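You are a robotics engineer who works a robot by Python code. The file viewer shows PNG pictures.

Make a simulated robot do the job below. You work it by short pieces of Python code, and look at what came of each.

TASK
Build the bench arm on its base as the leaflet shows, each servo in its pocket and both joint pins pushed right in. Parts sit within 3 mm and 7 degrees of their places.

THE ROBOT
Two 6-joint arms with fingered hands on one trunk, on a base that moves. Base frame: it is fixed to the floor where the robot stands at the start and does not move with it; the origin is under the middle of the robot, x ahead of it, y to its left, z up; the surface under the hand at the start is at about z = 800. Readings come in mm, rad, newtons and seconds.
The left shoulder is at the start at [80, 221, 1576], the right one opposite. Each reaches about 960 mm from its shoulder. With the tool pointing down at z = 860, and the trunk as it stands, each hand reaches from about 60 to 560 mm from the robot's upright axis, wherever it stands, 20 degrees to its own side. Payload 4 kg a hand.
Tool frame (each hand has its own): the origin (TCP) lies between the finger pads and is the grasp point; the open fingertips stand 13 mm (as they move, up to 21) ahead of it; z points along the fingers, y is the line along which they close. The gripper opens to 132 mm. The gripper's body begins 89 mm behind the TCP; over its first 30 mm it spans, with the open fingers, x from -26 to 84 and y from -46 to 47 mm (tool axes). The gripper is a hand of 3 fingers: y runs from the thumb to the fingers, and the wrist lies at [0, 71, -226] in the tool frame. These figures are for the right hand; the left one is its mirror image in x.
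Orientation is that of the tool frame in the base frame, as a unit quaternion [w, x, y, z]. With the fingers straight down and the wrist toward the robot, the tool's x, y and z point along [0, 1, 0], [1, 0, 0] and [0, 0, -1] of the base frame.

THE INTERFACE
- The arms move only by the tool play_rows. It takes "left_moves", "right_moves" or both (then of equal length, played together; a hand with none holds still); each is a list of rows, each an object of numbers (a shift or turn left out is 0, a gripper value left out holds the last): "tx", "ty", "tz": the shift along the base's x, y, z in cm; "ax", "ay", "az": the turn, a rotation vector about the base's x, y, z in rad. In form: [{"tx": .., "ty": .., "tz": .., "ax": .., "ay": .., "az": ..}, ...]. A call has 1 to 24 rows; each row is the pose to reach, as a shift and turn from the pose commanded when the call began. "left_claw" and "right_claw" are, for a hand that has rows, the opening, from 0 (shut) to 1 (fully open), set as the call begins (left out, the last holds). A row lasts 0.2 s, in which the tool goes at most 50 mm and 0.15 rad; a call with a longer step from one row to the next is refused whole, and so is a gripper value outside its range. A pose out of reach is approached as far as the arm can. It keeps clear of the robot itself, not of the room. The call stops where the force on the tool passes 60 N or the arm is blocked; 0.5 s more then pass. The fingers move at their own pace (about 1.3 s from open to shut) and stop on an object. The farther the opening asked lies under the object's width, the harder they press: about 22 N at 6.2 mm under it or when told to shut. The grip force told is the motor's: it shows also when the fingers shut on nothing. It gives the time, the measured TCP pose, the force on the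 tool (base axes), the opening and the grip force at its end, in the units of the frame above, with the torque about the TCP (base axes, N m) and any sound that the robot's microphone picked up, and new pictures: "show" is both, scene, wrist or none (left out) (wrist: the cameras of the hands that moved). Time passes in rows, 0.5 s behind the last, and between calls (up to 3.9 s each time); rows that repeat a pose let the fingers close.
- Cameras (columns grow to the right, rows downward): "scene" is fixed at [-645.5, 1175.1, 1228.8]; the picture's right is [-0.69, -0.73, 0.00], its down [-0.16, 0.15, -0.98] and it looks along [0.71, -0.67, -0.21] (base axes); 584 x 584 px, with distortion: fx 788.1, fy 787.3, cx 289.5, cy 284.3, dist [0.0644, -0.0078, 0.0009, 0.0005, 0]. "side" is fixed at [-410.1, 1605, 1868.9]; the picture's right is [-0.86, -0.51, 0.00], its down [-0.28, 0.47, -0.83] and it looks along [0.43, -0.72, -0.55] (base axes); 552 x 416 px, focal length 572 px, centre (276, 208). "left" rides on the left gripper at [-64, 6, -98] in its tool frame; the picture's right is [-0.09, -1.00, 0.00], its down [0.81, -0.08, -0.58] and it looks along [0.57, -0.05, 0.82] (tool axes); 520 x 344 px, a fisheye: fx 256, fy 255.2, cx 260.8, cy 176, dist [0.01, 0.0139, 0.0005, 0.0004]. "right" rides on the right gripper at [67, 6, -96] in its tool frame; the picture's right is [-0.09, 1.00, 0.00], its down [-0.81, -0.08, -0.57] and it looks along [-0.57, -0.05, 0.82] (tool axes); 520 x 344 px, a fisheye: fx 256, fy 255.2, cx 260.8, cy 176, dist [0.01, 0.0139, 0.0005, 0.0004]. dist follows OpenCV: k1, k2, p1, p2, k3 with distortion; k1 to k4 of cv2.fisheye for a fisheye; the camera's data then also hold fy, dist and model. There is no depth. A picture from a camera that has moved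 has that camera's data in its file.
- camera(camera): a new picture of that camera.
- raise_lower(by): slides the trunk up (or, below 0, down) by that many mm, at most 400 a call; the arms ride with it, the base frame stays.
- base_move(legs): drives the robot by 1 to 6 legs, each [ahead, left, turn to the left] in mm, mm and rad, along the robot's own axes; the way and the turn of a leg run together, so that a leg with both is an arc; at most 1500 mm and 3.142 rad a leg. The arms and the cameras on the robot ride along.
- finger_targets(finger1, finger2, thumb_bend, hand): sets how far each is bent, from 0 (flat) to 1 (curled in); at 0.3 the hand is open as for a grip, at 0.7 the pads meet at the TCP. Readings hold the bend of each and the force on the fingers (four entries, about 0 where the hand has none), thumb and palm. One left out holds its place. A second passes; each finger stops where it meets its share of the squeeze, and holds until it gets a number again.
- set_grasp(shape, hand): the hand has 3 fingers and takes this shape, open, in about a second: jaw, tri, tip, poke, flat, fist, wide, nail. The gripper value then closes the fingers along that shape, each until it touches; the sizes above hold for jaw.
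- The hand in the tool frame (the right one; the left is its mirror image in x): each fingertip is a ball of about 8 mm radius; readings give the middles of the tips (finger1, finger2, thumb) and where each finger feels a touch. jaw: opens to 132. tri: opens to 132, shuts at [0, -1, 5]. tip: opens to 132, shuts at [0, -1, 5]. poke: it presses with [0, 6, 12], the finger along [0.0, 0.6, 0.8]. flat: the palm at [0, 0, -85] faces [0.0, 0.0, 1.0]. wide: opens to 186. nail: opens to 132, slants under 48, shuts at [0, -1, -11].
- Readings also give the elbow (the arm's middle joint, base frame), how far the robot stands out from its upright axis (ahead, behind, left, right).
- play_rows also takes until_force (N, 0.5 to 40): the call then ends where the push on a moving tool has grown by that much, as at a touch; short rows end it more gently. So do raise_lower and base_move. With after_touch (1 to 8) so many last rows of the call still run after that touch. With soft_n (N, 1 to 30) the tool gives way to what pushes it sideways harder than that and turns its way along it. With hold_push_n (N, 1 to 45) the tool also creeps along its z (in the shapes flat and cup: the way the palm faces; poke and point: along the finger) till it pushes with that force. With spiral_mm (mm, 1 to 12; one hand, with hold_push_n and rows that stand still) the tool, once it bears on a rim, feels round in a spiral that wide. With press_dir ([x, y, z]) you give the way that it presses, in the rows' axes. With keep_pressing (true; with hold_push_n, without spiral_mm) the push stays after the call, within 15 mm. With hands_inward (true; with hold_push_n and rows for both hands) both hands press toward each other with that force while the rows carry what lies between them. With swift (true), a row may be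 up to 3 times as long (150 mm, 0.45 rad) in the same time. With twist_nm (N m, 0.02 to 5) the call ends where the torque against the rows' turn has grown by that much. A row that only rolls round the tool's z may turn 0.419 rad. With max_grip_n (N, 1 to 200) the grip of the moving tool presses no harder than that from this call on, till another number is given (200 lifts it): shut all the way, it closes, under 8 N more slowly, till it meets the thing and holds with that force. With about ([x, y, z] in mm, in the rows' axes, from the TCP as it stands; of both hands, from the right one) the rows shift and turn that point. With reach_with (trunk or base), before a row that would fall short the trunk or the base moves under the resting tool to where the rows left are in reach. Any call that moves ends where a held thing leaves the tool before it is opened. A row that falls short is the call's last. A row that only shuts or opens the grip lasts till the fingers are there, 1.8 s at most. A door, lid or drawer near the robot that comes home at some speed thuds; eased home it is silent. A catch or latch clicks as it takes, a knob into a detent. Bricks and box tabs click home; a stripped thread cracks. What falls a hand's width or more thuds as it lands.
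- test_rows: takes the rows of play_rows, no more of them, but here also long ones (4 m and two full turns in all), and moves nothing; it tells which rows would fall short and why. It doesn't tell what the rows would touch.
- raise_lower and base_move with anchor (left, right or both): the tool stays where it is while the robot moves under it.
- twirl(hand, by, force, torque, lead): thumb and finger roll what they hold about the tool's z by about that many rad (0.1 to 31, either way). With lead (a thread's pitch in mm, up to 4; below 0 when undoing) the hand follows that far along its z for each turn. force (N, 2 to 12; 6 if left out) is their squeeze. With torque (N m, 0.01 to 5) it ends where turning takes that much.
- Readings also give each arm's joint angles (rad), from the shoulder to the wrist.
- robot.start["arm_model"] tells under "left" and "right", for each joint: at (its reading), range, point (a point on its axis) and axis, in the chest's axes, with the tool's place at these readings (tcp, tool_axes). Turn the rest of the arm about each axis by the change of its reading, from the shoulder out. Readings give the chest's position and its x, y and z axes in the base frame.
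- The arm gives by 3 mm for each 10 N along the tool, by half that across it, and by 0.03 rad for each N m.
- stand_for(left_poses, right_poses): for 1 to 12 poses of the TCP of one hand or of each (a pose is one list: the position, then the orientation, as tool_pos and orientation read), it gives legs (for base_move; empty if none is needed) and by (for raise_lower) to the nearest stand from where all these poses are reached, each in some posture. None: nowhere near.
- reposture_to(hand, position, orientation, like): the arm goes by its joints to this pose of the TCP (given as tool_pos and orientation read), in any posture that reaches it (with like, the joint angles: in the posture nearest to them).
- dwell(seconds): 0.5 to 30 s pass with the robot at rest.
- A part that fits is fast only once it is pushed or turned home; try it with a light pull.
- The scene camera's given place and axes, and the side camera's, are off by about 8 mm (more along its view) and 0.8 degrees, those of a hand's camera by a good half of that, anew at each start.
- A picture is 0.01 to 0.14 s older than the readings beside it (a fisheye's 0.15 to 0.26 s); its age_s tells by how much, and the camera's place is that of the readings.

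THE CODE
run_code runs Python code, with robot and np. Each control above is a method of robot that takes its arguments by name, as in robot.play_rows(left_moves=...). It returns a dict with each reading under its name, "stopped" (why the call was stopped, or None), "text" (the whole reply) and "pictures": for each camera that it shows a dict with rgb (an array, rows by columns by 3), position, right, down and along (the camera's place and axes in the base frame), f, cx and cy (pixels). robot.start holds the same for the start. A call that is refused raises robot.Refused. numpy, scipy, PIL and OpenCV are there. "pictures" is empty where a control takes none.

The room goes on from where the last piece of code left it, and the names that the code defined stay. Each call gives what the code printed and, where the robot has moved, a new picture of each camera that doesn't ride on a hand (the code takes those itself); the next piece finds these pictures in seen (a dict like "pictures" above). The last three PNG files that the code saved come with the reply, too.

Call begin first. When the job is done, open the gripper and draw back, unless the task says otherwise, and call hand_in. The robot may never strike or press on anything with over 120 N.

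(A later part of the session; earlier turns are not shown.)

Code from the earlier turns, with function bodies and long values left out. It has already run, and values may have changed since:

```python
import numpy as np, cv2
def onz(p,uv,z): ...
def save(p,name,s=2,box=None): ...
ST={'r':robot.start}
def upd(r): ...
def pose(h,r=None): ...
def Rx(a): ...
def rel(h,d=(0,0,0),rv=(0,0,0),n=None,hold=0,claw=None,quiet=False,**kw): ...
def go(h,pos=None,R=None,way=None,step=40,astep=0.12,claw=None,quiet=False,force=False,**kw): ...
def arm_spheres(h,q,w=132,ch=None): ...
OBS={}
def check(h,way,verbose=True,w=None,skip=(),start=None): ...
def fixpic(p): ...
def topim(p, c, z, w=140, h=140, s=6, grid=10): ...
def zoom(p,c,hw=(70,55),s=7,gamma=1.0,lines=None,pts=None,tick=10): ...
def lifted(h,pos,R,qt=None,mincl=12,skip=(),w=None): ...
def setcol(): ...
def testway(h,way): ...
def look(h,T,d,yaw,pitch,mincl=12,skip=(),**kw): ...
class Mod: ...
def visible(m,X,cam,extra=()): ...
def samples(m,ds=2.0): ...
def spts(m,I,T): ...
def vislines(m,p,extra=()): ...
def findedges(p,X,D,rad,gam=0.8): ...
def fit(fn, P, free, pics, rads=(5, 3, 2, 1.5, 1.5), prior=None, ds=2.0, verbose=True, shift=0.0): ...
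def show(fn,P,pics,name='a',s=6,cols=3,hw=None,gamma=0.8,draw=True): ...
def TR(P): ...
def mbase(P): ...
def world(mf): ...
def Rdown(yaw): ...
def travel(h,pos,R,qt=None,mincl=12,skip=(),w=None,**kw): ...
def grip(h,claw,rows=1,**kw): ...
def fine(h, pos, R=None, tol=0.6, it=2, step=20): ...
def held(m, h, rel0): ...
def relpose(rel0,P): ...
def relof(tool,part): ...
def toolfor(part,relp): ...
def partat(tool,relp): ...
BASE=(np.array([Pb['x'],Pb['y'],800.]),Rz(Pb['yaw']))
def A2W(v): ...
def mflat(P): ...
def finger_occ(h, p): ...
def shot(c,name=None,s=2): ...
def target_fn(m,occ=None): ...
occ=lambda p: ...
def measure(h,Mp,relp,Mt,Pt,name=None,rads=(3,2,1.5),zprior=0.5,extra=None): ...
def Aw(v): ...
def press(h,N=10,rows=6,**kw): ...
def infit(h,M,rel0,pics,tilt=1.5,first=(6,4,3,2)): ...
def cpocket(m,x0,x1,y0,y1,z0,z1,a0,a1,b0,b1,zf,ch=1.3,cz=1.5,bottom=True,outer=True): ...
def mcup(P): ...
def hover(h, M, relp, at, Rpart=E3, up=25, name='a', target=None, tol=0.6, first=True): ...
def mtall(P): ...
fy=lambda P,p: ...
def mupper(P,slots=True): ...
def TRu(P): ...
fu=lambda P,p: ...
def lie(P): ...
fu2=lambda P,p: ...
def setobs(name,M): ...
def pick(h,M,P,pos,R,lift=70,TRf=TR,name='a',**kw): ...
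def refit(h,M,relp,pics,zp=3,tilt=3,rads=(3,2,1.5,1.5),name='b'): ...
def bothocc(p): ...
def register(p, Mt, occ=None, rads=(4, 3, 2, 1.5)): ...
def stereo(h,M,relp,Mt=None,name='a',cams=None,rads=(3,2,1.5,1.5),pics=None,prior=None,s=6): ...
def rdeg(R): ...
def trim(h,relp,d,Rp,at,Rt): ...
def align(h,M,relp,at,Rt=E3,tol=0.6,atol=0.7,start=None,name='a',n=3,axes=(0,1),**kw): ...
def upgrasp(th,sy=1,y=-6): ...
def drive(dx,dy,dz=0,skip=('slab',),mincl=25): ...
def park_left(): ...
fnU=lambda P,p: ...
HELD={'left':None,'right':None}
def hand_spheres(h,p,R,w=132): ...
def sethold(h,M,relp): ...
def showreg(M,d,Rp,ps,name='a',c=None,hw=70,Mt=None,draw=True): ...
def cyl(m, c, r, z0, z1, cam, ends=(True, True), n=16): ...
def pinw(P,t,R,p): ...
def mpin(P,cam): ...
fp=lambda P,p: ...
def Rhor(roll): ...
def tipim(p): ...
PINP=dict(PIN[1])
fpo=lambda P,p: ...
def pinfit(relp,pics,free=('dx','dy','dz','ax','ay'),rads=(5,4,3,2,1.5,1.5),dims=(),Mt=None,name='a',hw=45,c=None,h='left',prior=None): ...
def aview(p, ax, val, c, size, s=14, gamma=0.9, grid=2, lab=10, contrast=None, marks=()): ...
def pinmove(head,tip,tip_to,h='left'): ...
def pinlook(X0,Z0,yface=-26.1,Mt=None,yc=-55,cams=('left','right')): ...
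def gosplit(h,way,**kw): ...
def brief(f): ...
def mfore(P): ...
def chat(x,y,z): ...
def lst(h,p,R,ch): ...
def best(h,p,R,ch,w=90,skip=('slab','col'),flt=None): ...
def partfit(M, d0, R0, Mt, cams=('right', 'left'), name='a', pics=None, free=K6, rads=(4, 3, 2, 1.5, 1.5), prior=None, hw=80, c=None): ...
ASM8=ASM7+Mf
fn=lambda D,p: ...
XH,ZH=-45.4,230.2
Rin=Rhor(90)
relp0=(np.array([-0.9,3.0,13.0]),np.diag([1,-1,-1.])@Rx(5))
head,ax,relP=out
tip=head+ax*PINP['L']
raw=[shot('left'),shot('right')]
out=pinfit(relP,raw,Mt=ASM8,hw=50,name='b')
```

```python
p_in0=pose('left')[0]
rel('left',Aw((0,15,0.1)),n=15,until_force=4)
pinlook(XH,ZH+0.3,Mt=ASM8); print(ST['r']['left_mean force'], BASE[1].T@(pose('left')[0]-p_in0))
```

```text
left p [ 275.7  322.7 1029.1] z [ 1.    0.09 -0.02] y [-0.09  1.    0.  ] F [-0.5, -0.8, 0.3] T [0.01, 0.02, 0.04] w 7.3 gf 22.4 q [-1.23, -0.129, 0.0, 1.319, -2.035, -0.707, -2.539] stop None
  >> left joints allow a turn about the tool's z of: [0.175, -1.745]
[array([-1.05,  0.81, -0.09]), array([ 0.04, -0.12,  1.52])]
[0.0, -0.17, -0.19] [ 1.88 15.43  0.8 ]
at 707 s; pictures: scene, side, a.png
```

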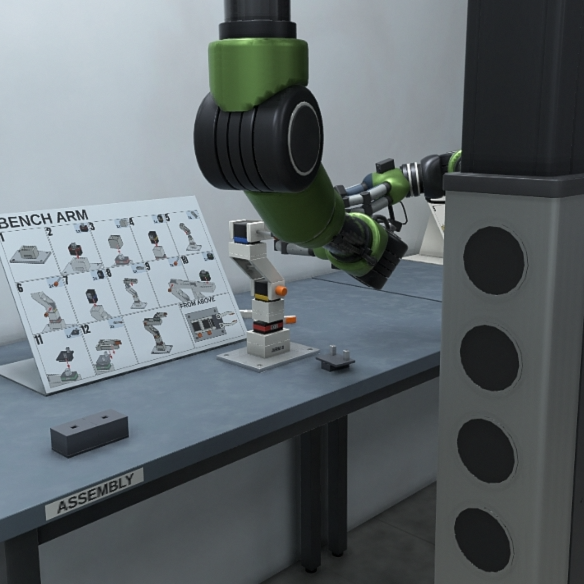

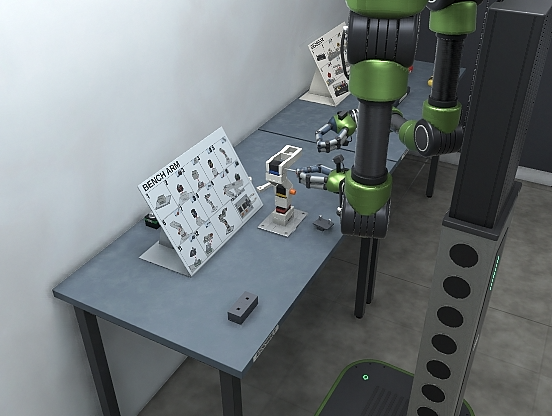

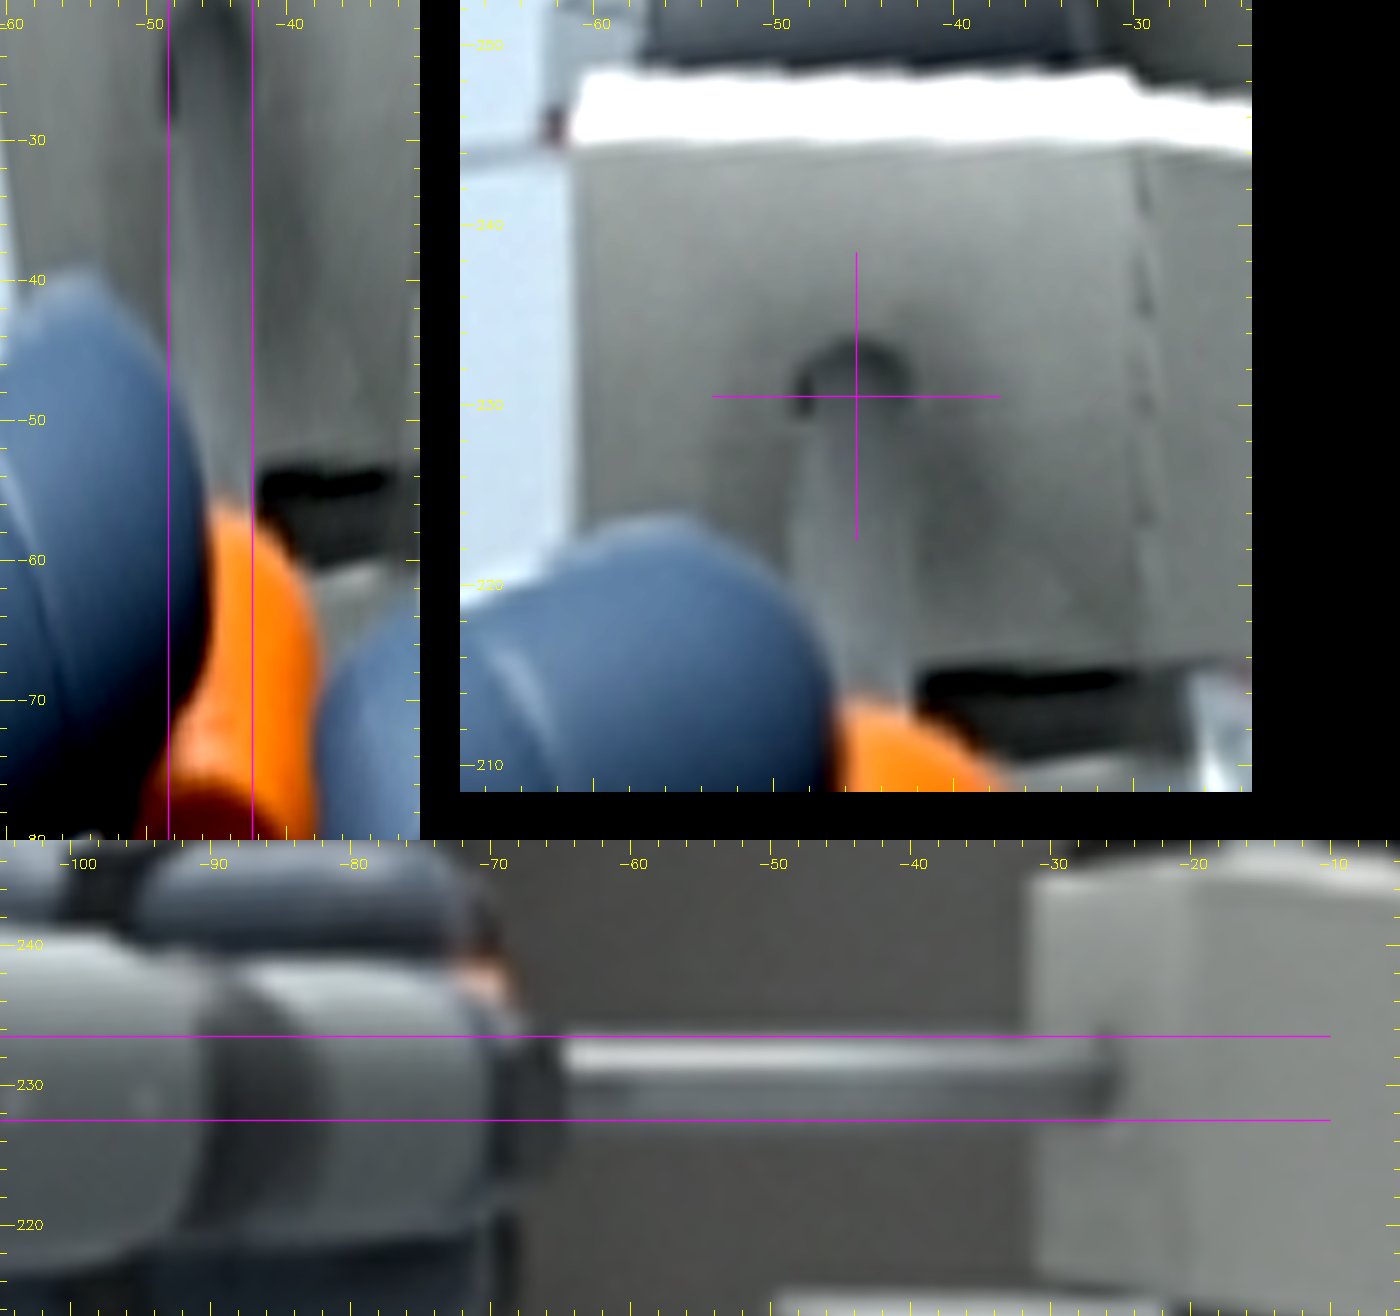

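```python
rel('left',Aw((-0.2,35,0.2)),n=24,until_force=5)
pinlook(XH,ZH+0.3,Mt=ASM8); print(ST['r']['left_mean force'], BASE[1].T@(pose('left')[0]-p_in0))
```

```text
left p [ 312.3  326.3 1029.3] z [ 1.    0.09 -0.02] y [-0.09  1.    0.  ] F [0.5, 1.3, 0.8] T [-0.02, -0.01, 0.0] w 7.3 gf 22.4 q [-1.121, -0.098, 0.0, 1.292, -2.138, -0.618, -2.461] stop None
  >> left joints allow a turn about the tool's z of: [0.175, -1.745]
[array([-0.39,  1.25, -0.46]), array([ 0.29, -0.21,  1.35])]
[0.15, -0.25, -0.06] [-0.1  51.96  1.  ]
at 713 s; pictures: scene, side, a.png
```

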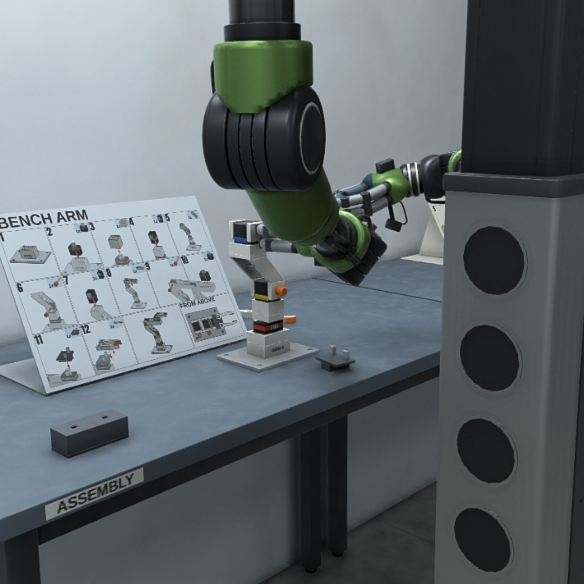

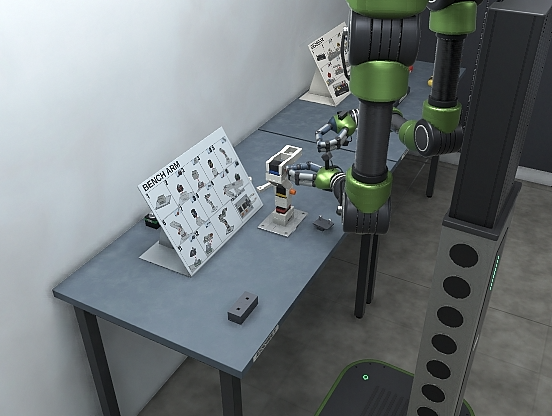

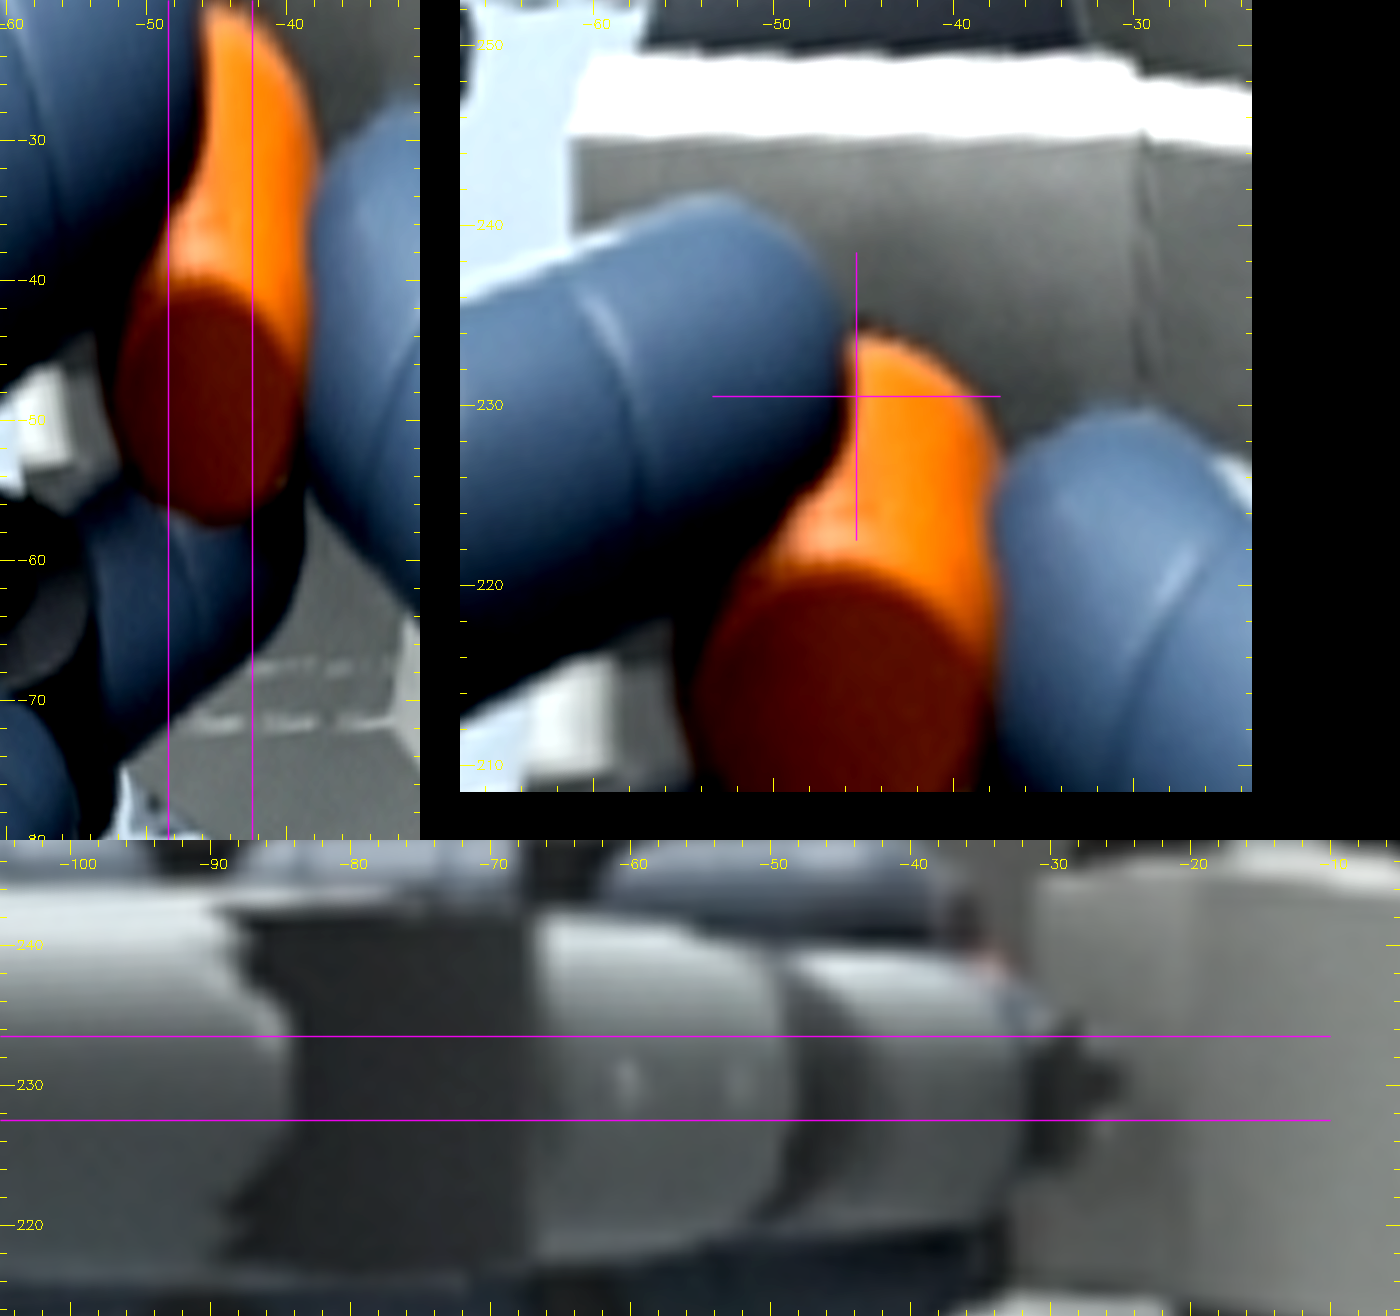

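```python
rel('left',Aw((0,7,0)),n=10,until_force=3.5)
print(BASE[1].T@(pose('left')[0]-p_in0))
grip('left',0.25,rows=3); HELD['left']=None
rel('left',Aw((0,-28,0)),n=7)
pinlook(XH,ZH+0.3,Mt=ASM8)
```

```text
left p [ 317.6  325.6 1029.9] z [ 1.    0.09 -0.02] y [-0.09  1.    0.  ] F [-0.6, -0.4, -1.3] T [-0.02, -0.01, -0.01] w 7.3 gf 21.6 q [-1.101, -0.093, 0.0, 1.286, -2.157, -0.6, -2.447] stop None
  >> left joints allow a turn about the tool's z of: [0.175, -1.745]
[ 0.93 57.21  1.8 ]
left p [ 317.4  325.5 1029.7] z [ 1.    0.09 -0.02] y [-0.09  1.    0.  ] F [-0.7, 0.3, -0.6] T [-0.01, -0.05, 0.0] w 33.4 gf 0.1 q [-1.1, -0.091, 0.0, 1.283, -2.161, -0.602, -2.442] stop None
  tips [[-12.1, 25.0, 5.9], [12.5, 24.7, 6.0], [0.0, -26.7, 4.6]] ff [0.1, 0.1, 0.1, 0.0, 0.7, 0.1]
  >> left joints allow a turn about the tool's z of: [0.175, -1.745]
left p [ 290.9  324.1 1029.2] z [ 1.    0.09 -0.02] y [-0.09  1.    0.  ] F [0.3, 0.6, -0.9] T [0.0, 0.02, 0.01] w 31.5 gf 0.1 q [-1.185, -0.119, 0.0, 1.311, -2.073, -0.668, -2.512] stop None
  >> left joints allow a turn about the tool's z of: [0.175, -1.745]
[array([-1.17,  1.15, -0.62]), array([ 0.05, -0.11,  1.49])]
at 719 s; pictures: scene, side, a.png
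```

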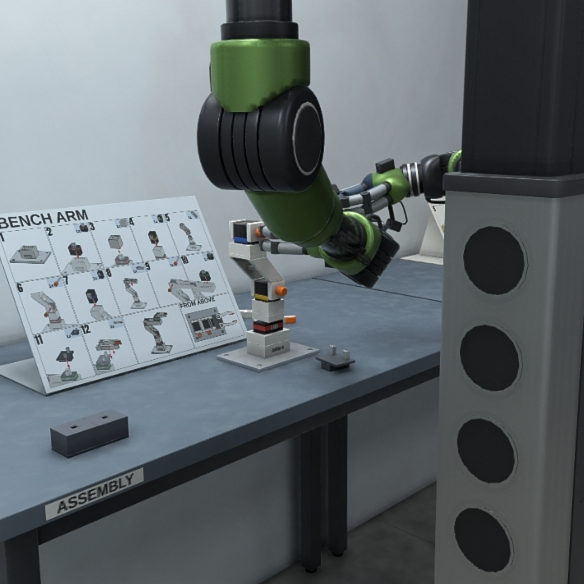

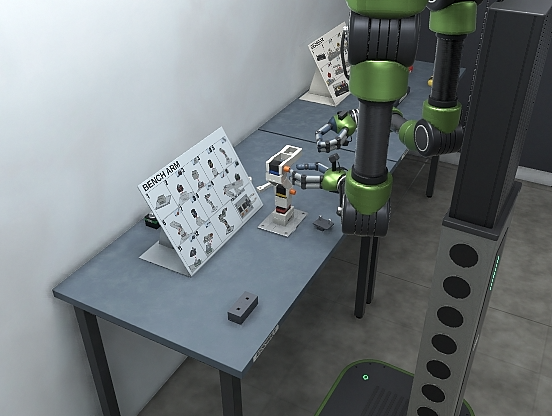

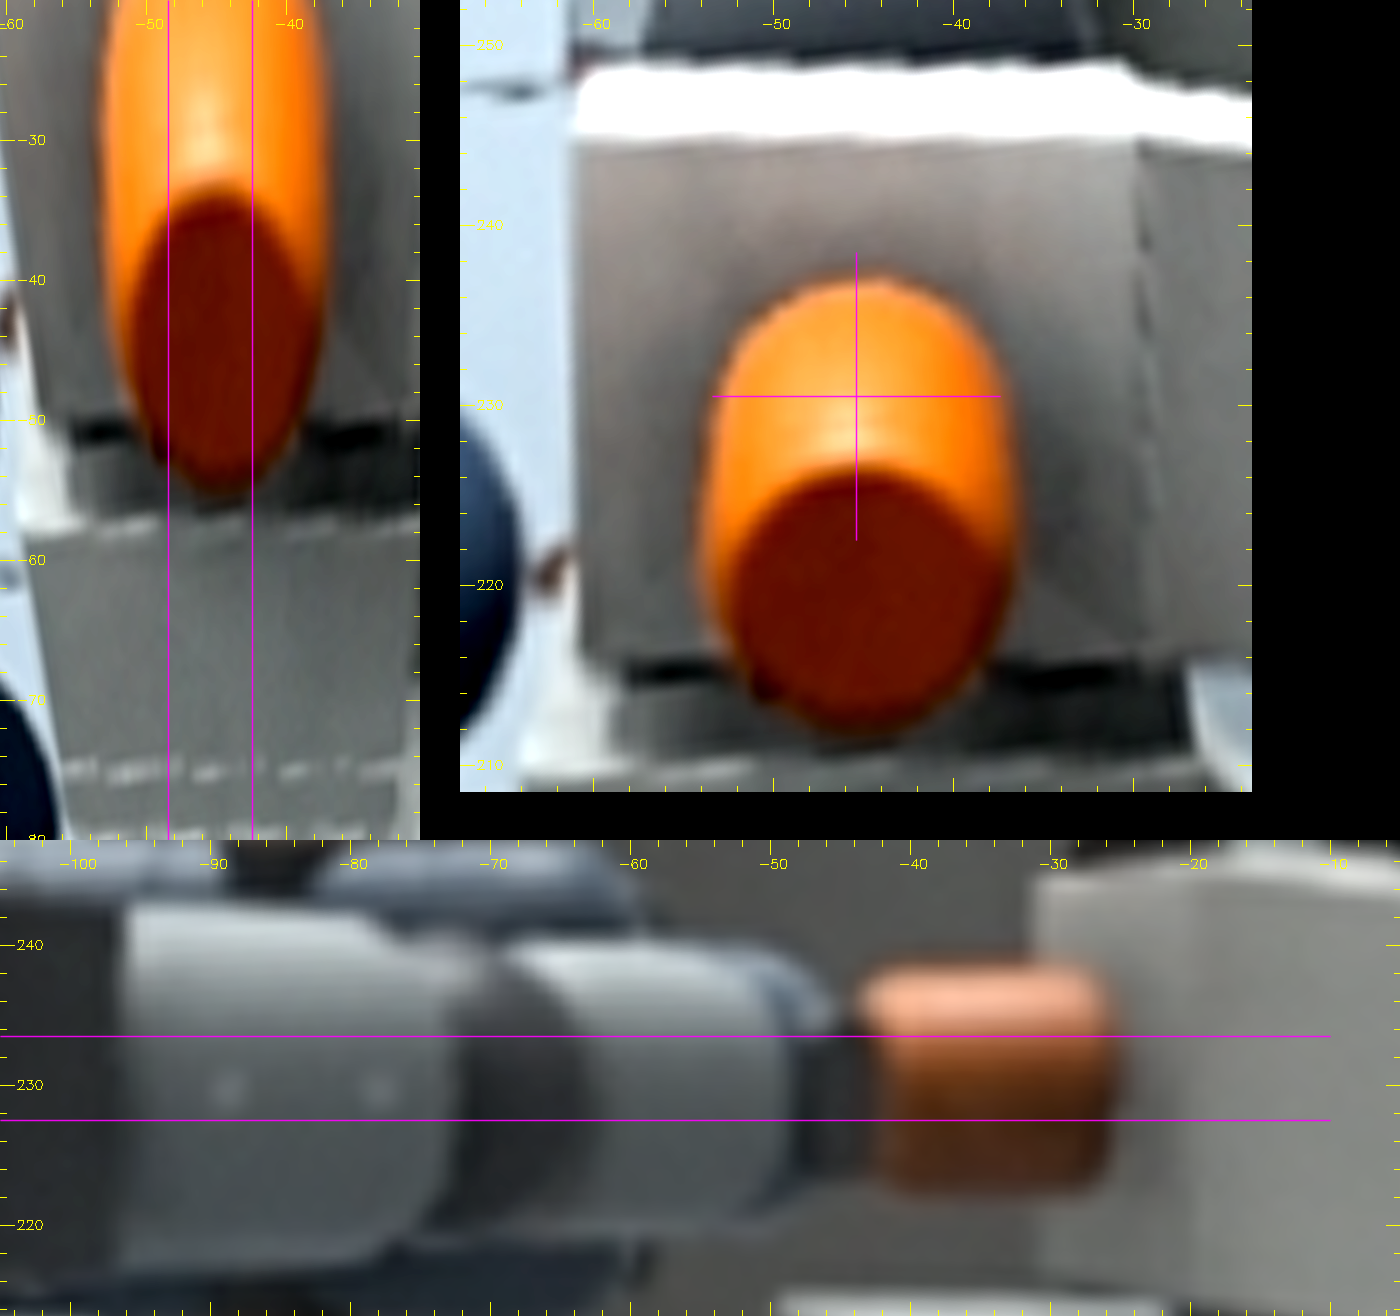

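```python
rel('left',Aw((-3.2,-6,0.8)),n=3)
grip('left',0.0,rows=3)
pa=lambda h: np.round(BASE[1].T@(pose(h)[0]-BASE[0]),2)
print(pa('left'))
rel('left',Aw((0,24,0)),n=24,until_force=4)
print(pa('left'))
press('left',6,rows=6,press_dir=[float(x) for x in Aw((0,1,0))])
print(pa('left'))
pinlook(XH,ZH+0.3,Mt=ASM8)
```

```text
left p [ 284.8  327.4 1029.4] z [ 1.    0.09 -0.02] y [-0.09  1.    0.  ] F [-0.1, -0.7, -0.5] T [-0.01, 0.03, 0.0] w 31.5 gf 0.0 q [-1.199, -0.131, 0.0, 1.325, -2.058, -0.681, -2.524] stop None
  >> left joints allow a turn about the tool's z of: [0.175, -1.745]
left p [ 284.9  327.2 1029.7] z [ 1.    0.09 -0.02] y [-0.09  1.    0.  ] F [-0.1, -0.1, -0.1] T [0.02, 0.0, -0.03] w 0.2 gf 21.6 q [-1.199, -0.131, 0.0, 1.325, -2.059, -0.681, -2.524] stop None
  tips [[-11.7, 2.6, 3.1], [11.7, 2.1, 4.1], [-0.5, -1.0, 0.8]] ff [0.0, 0.1, 0.0, 0.1, 0.0, 0.0]
  >> left joints allow a turn about the tool's z of: [0.175, -1.745]
[-45.41 -73.56 229.7 ]
left p [ 306.9  329.  1030.6] z [ 1.    0.09 -0.02] y [-0.09  1.   -0.  ] F [-2.7, 0.1, 1.4] T [-0.01, -0.01, 0.0] w 0.2 gf 20.7 q [-1.127, -0.112, 0.0, 1.307, -2.129, -0.621, -2.47] stop None
  >> left joints allow a turn about the tool's z of: [0.175, -1.92]
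[-46.23 -51.5  230.6 ]
left p [ 307.2  329.  1031.9] z [ 1.    0.09 -0.01] y [-0.09  1.   -0.  ] F [-5.5, 1.1, 3.6] T [-0.02, -0.1, 0.01] w 0.2 gf 21.3 q [-1.121, -0.11, 0.0, 1.304, -2.138, -0.62, -2.464] stop None
  mean [-3.89, 0.74, 2.73]
  >> left joints allow a turn about the tool's z of: [0.175, -1.92]
[-46.22 -51.2  231.9 ]
[array([ 3.54, -0.02,  3.12]), array([3.3 , 0.05, 1.35])]
at 729 s; pictures: scene, side, a.png
```

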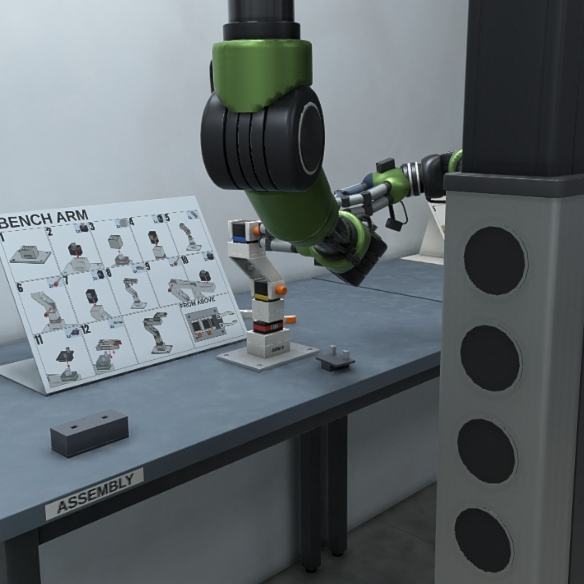

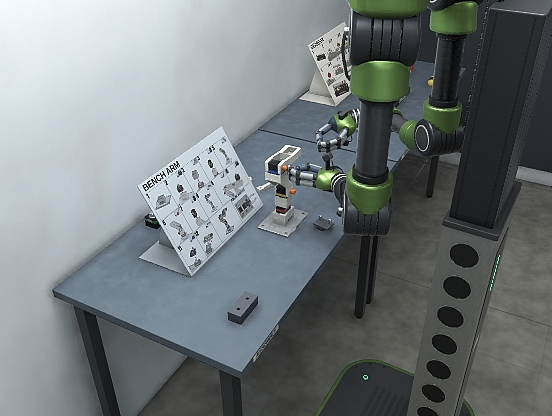

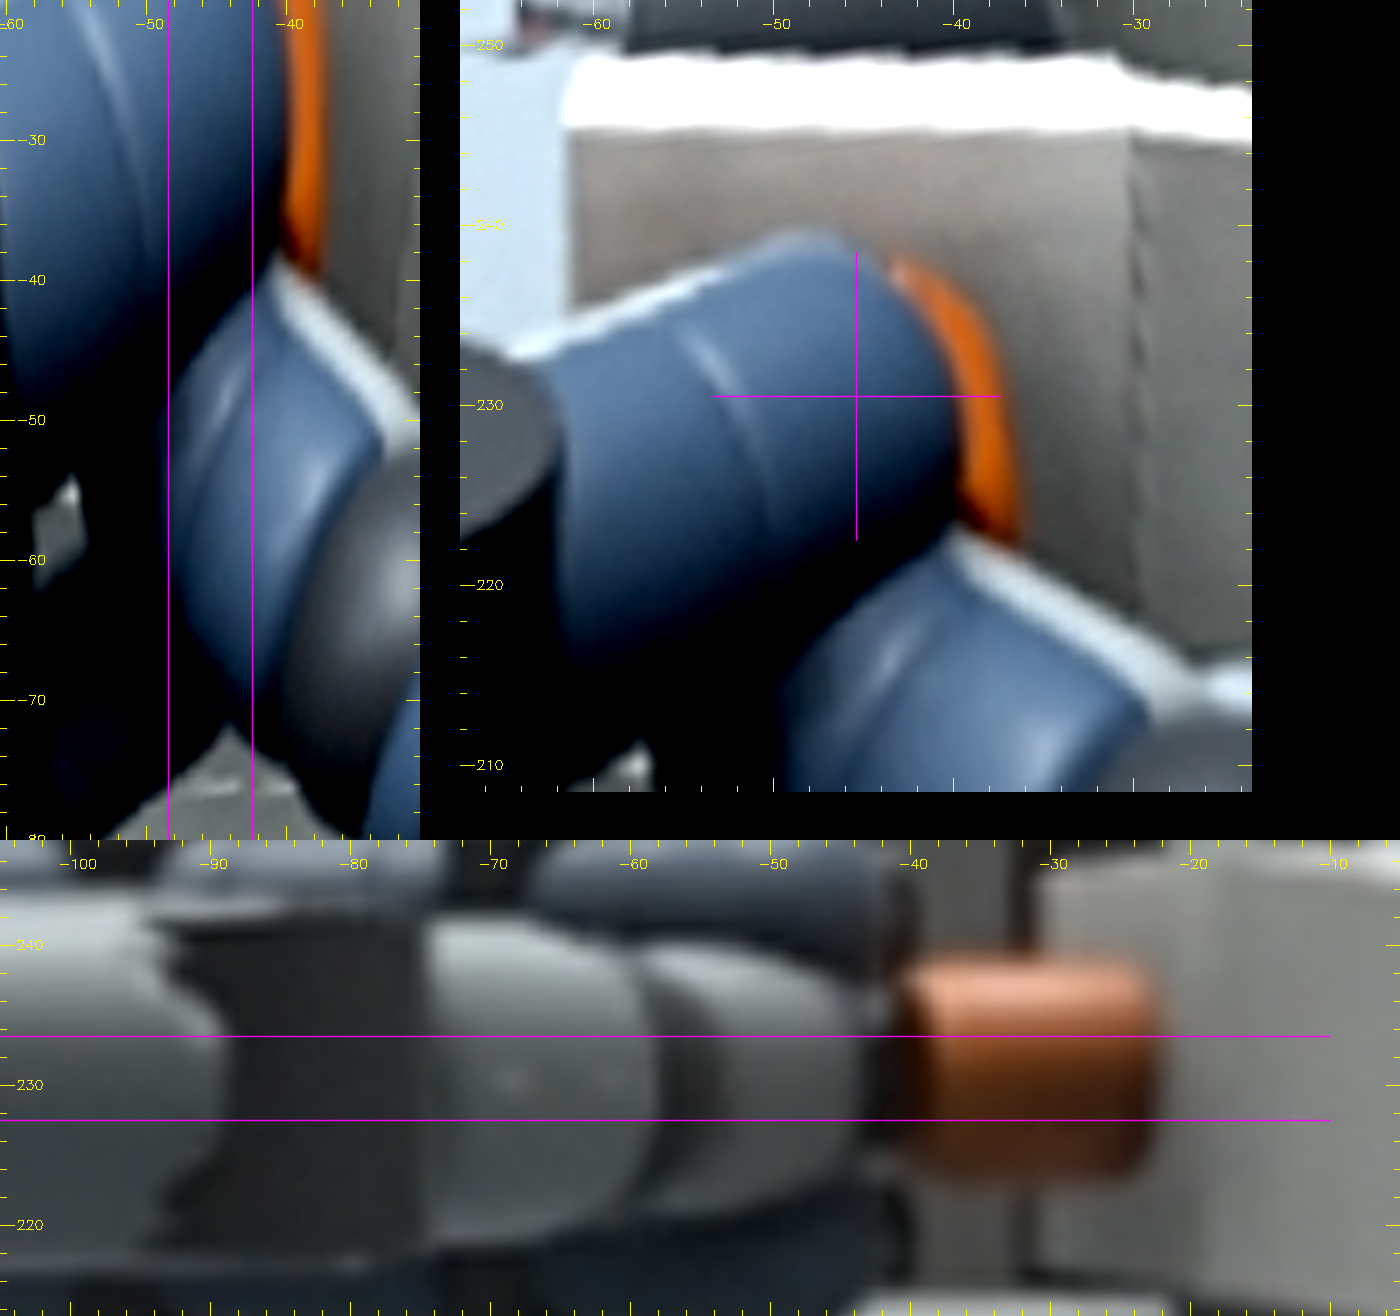

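```python
rel('left',Aw((0,-6,0)),n=6)
rel('left',Aw((0,-40,0)),n=5)
grip('left',0.6,rows=2)
pinlook(XH,ZH+0.3,Mt=ASM8)
```

```text
left p [ 304.1  329.  1029.8] z [ 1.    0.09 -0.02] y [-0.09  1.   -0.  ] F [-1.4, 0.7, 0.4] T [0.0, -0.01, -0.05] w 0.2 gf 22.0 q [-1.136, -0.115, 0.0, 1.309, -2.119, -0.63, -2.477] stop None
  >> left joints allow a turn about the tool's z of: [0.175, -1.92]
left p [ 264.5  326.5 1029.9] z [ 1.    0.09 -0.02] y [-0.09  1.   -0.  ] F [-0.3, 1.5, 0.1] T [0.0, 0.0, 0.04] w 0.2 gf 21.3 q [-1.265, -0.148, 0.0, 1.342, -2.002, -0.735, -2.566] stop None
  >> left joints allow a turn about the tool's z of: [0.175, -1.745]
left p [ 264.6  326.7 1029.7] z [ 1.    0.09 -0.02] y [-0.09  1.   -0.  ] F [0.4, -0.2, 0.6] T [0.02, 0.0, -0.03] w 78.8 gf 0.1 q [-1.265, -0.148, 0.0, 1.342, -2.002, -0.737, -2.566] stop None
  tips [[-12.0, 48.4, 5.0], [11.7, 47.6, 5.0], [0.0, -48.7, 3.7]] ff [0.1, 0.0, 0.1, 0.0, 0.1, 0.1]
  >> left joints allow a turn about the tool's z of: [0.175, -1.745]
[array([-0.7 ,  1.12, -0.78]), array([0.5 , 0.07, 0.87])]
at 734 s; pictures: scene, side, a.png
```

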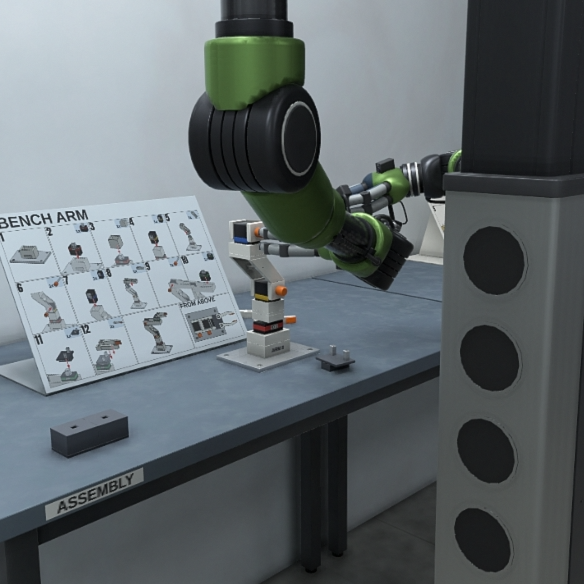

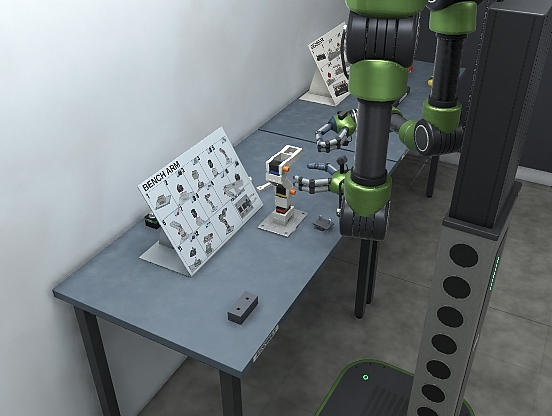

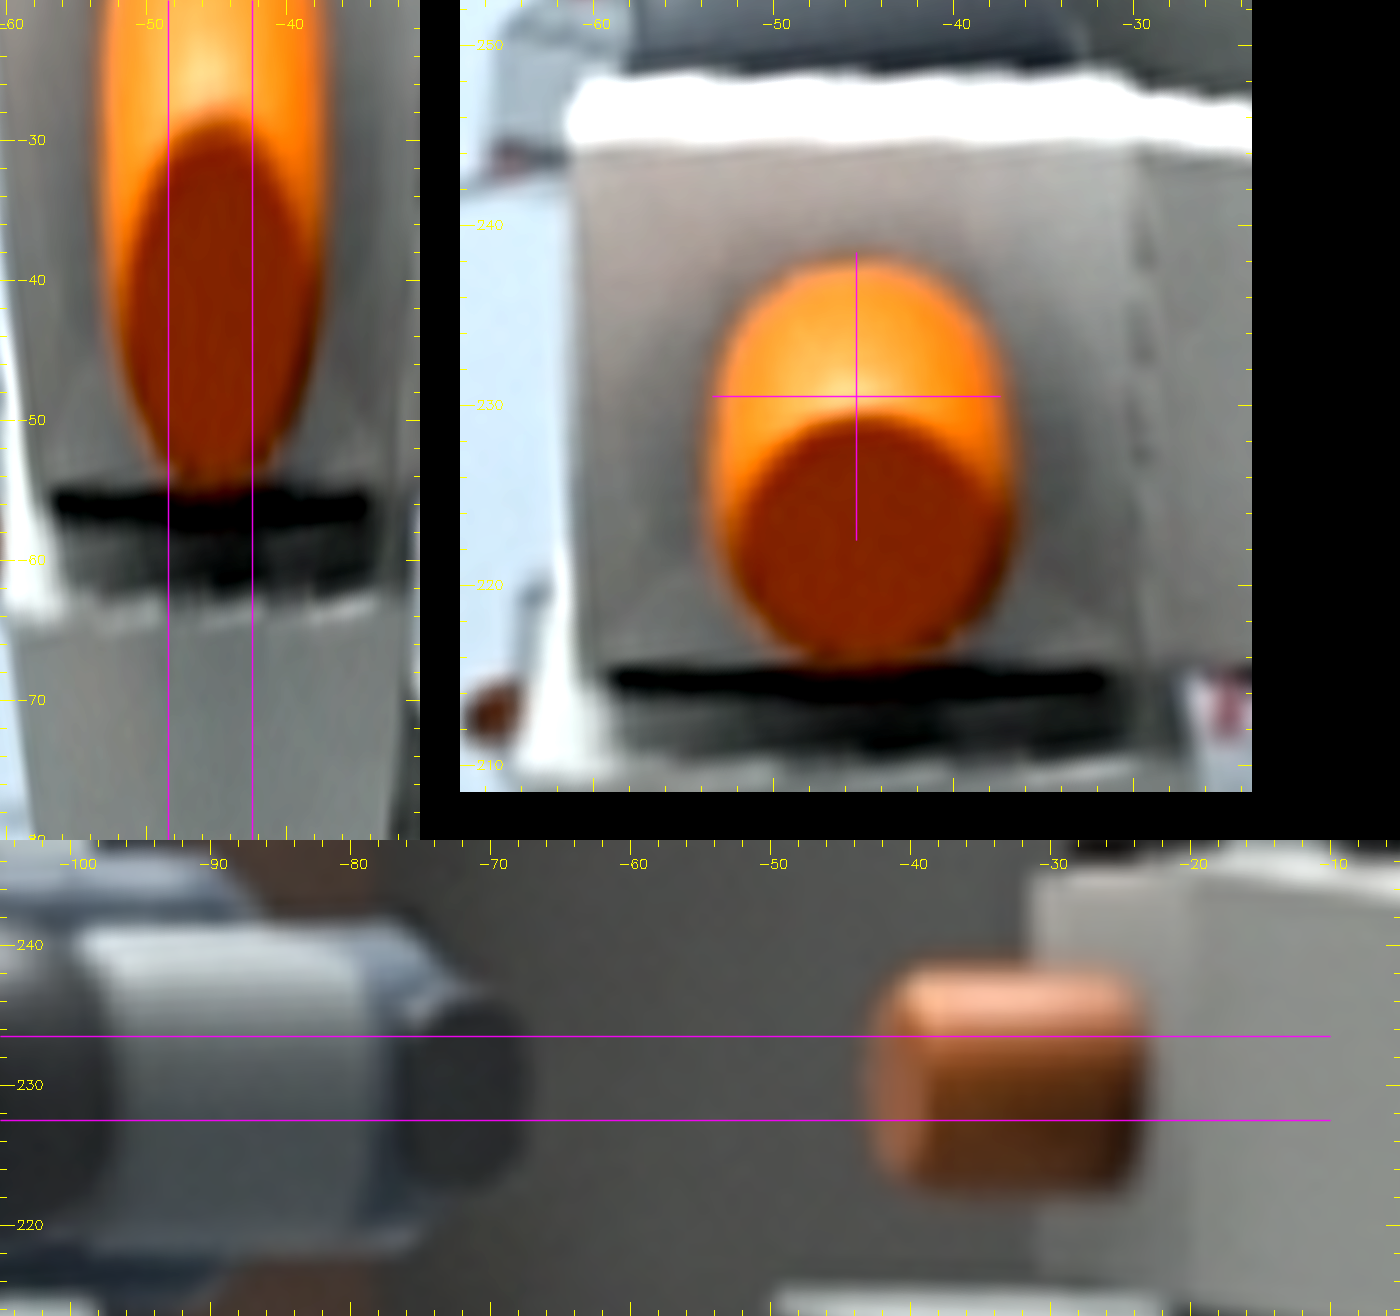

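```python
OBS['head2']=(A2W((-45.3,-34,230.4)),BASE[1],np.array([8,8,8]))
print(OBS['leaf'],OBS['wall'],ST['r']['stands out'])
# right hand back
p,R=pose('right'); way=[(p+[0,-90,20],R)]
print(check('right',way)); go('right',way=way)
via=A2W((XH-120,-175,ZH+15))
way=[(A2W((XH,-135,ZH)),Rin),(via,Rin)]
print(check('left',way)); go('left',way=way)
s=seen['side']; 
save(zoom(s,(170,235),hw=(60,50),s=10,gamma=0.8),'a',s=1)
```

```text
(array([532.6 , 460.59, 932.36]), array([[ 0.04,  0.5 , -0.87],
       [-1.  ,  0.02, -0.04],
       [-0.01,  0.87,  0.5 ]]), (215, 152, 5)) ((841, 0, 1000), array([[ 1.  , -0.05,  0.  ],
       [ 0.05,  1.  ,  0.  ],
       [ 0.  ,  0.  ,  1.  ]]), (50, 2000, 1000)) [452.0, 290.0, 314.0, 482.0]
check right err 0.0 margin 0.17 q [ 0.93 -0.03  0.    1.53  1.42 -1.59  2.84] {'foreA': 52}
(5.515734530737034e-13, 0.16638259330333227, array([ 0.93, -0.03,  0.  ,  1.53,  1.42, -1.59,  2.84]))
right p [ 274.8  116.1 1083.7] z [ 0.18  0.95 -0.26] y [-0.98  0.17 -0.09] F [-0.4, 0.0, -0.3] T [0.01, 0.04, -0.01] w 0.1 gf 21.3 q [0.937, -0.03, 0.0, 1.536, 1.426, -1.602, 2.833] stop None
  >> right joints allow a turn about the tool's z of: [0.175, -0.873]
check left err 0.0 margin 0.34 q [-1.53 -0.5   0.    1.64 -1.91 -0.95 -2.59] {}
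(1.2649715043411382e-10, 0.33572376639727164, array([-1.53, -0.5 ,  0.  ,  1.64, -1.91, -0.95, -2.59]))
left p [ 177.4  444.4 1047. ] z [1.   0.04 0.  ] y [-0.04  1.    0.  ] F [-0.2, -0.8, 0.3] T [-0.03, 0.02, -0.03] w 78.9 gf 0.0 q [-1.559, -0.503, 0.0, 1.635, -1.894, -0.977, -2.604] stop None
  >> left joints allow a turn about the tool's z of: [0.175, -1.571]
at 737 s; pictures: scene, side, a.png
```

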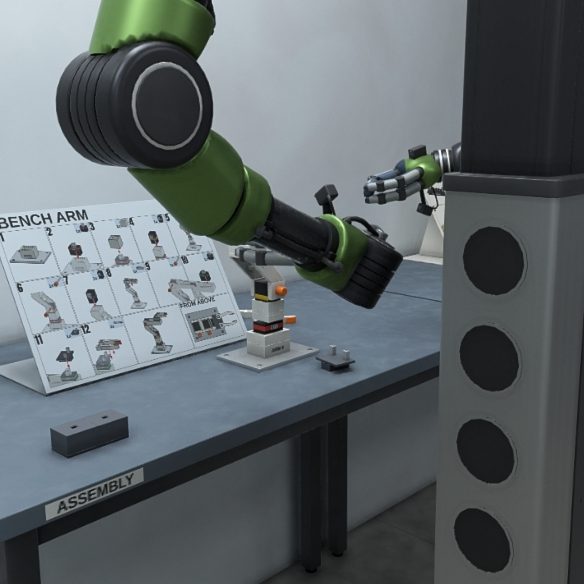

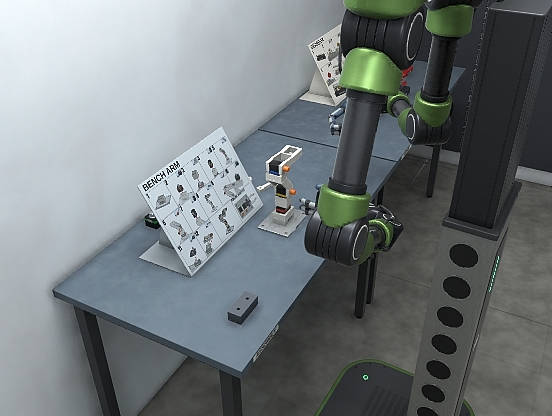

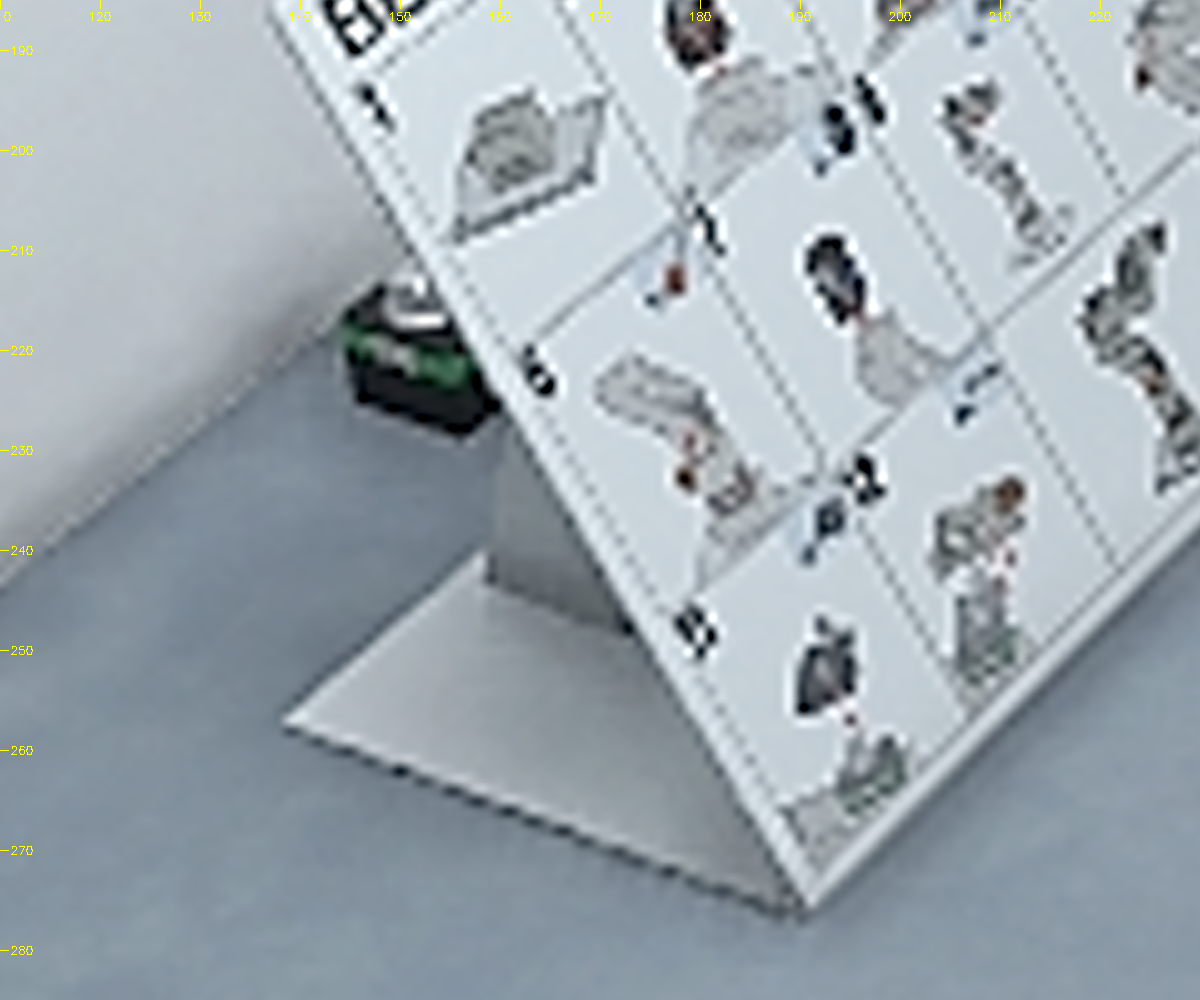

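```python
s=seen['side']
try: s=fixpic(s) or s
except Exception as e: print('fix',e)
for nm,uv,z in [('servo a',(145.6,225.3),800),('servo b',(156.8,228.8),800),('foot rear left',(138.2,256.8),802),('foot front left',(190.5,276),802),('fin rear',(159,242.8),803),('fin front',(173,248.5),803),('bench rl',(52,292),800),('bench fl',(237,371),800),('bench junction f',(393,164),800),('bench junction r',(258,130),800)]:
    print(nm,np.round(onz(s,np.array([uv],float),z)))
save(s,'a',s=2.5)
print(robot.start['stands out'] if 'stands out' in robot.start else None)
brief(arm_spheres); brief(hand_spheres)
```

```text
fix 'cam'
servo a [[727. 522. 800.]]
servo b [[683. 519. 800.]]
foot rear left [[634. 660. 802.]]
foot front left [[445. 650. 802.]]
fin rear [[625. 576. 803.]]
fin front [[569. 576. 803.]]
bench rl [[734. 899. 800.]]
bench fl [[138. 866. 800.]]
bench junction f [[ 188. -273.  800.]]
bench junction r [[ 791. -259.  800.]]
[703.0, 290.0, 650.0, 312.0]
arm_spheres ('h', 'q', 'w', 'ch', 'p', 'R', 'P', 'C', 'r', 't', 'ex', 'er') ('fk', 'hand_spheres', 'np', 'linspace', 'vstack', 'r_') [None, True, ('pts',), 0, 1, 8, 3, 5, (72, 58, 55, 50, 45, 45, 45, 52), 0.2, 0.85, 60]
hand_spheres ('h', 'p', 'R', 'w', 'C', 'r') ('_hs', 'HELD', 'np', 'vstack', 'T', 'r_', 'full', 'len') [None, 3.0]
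at 737 s; pictures: a.png
```

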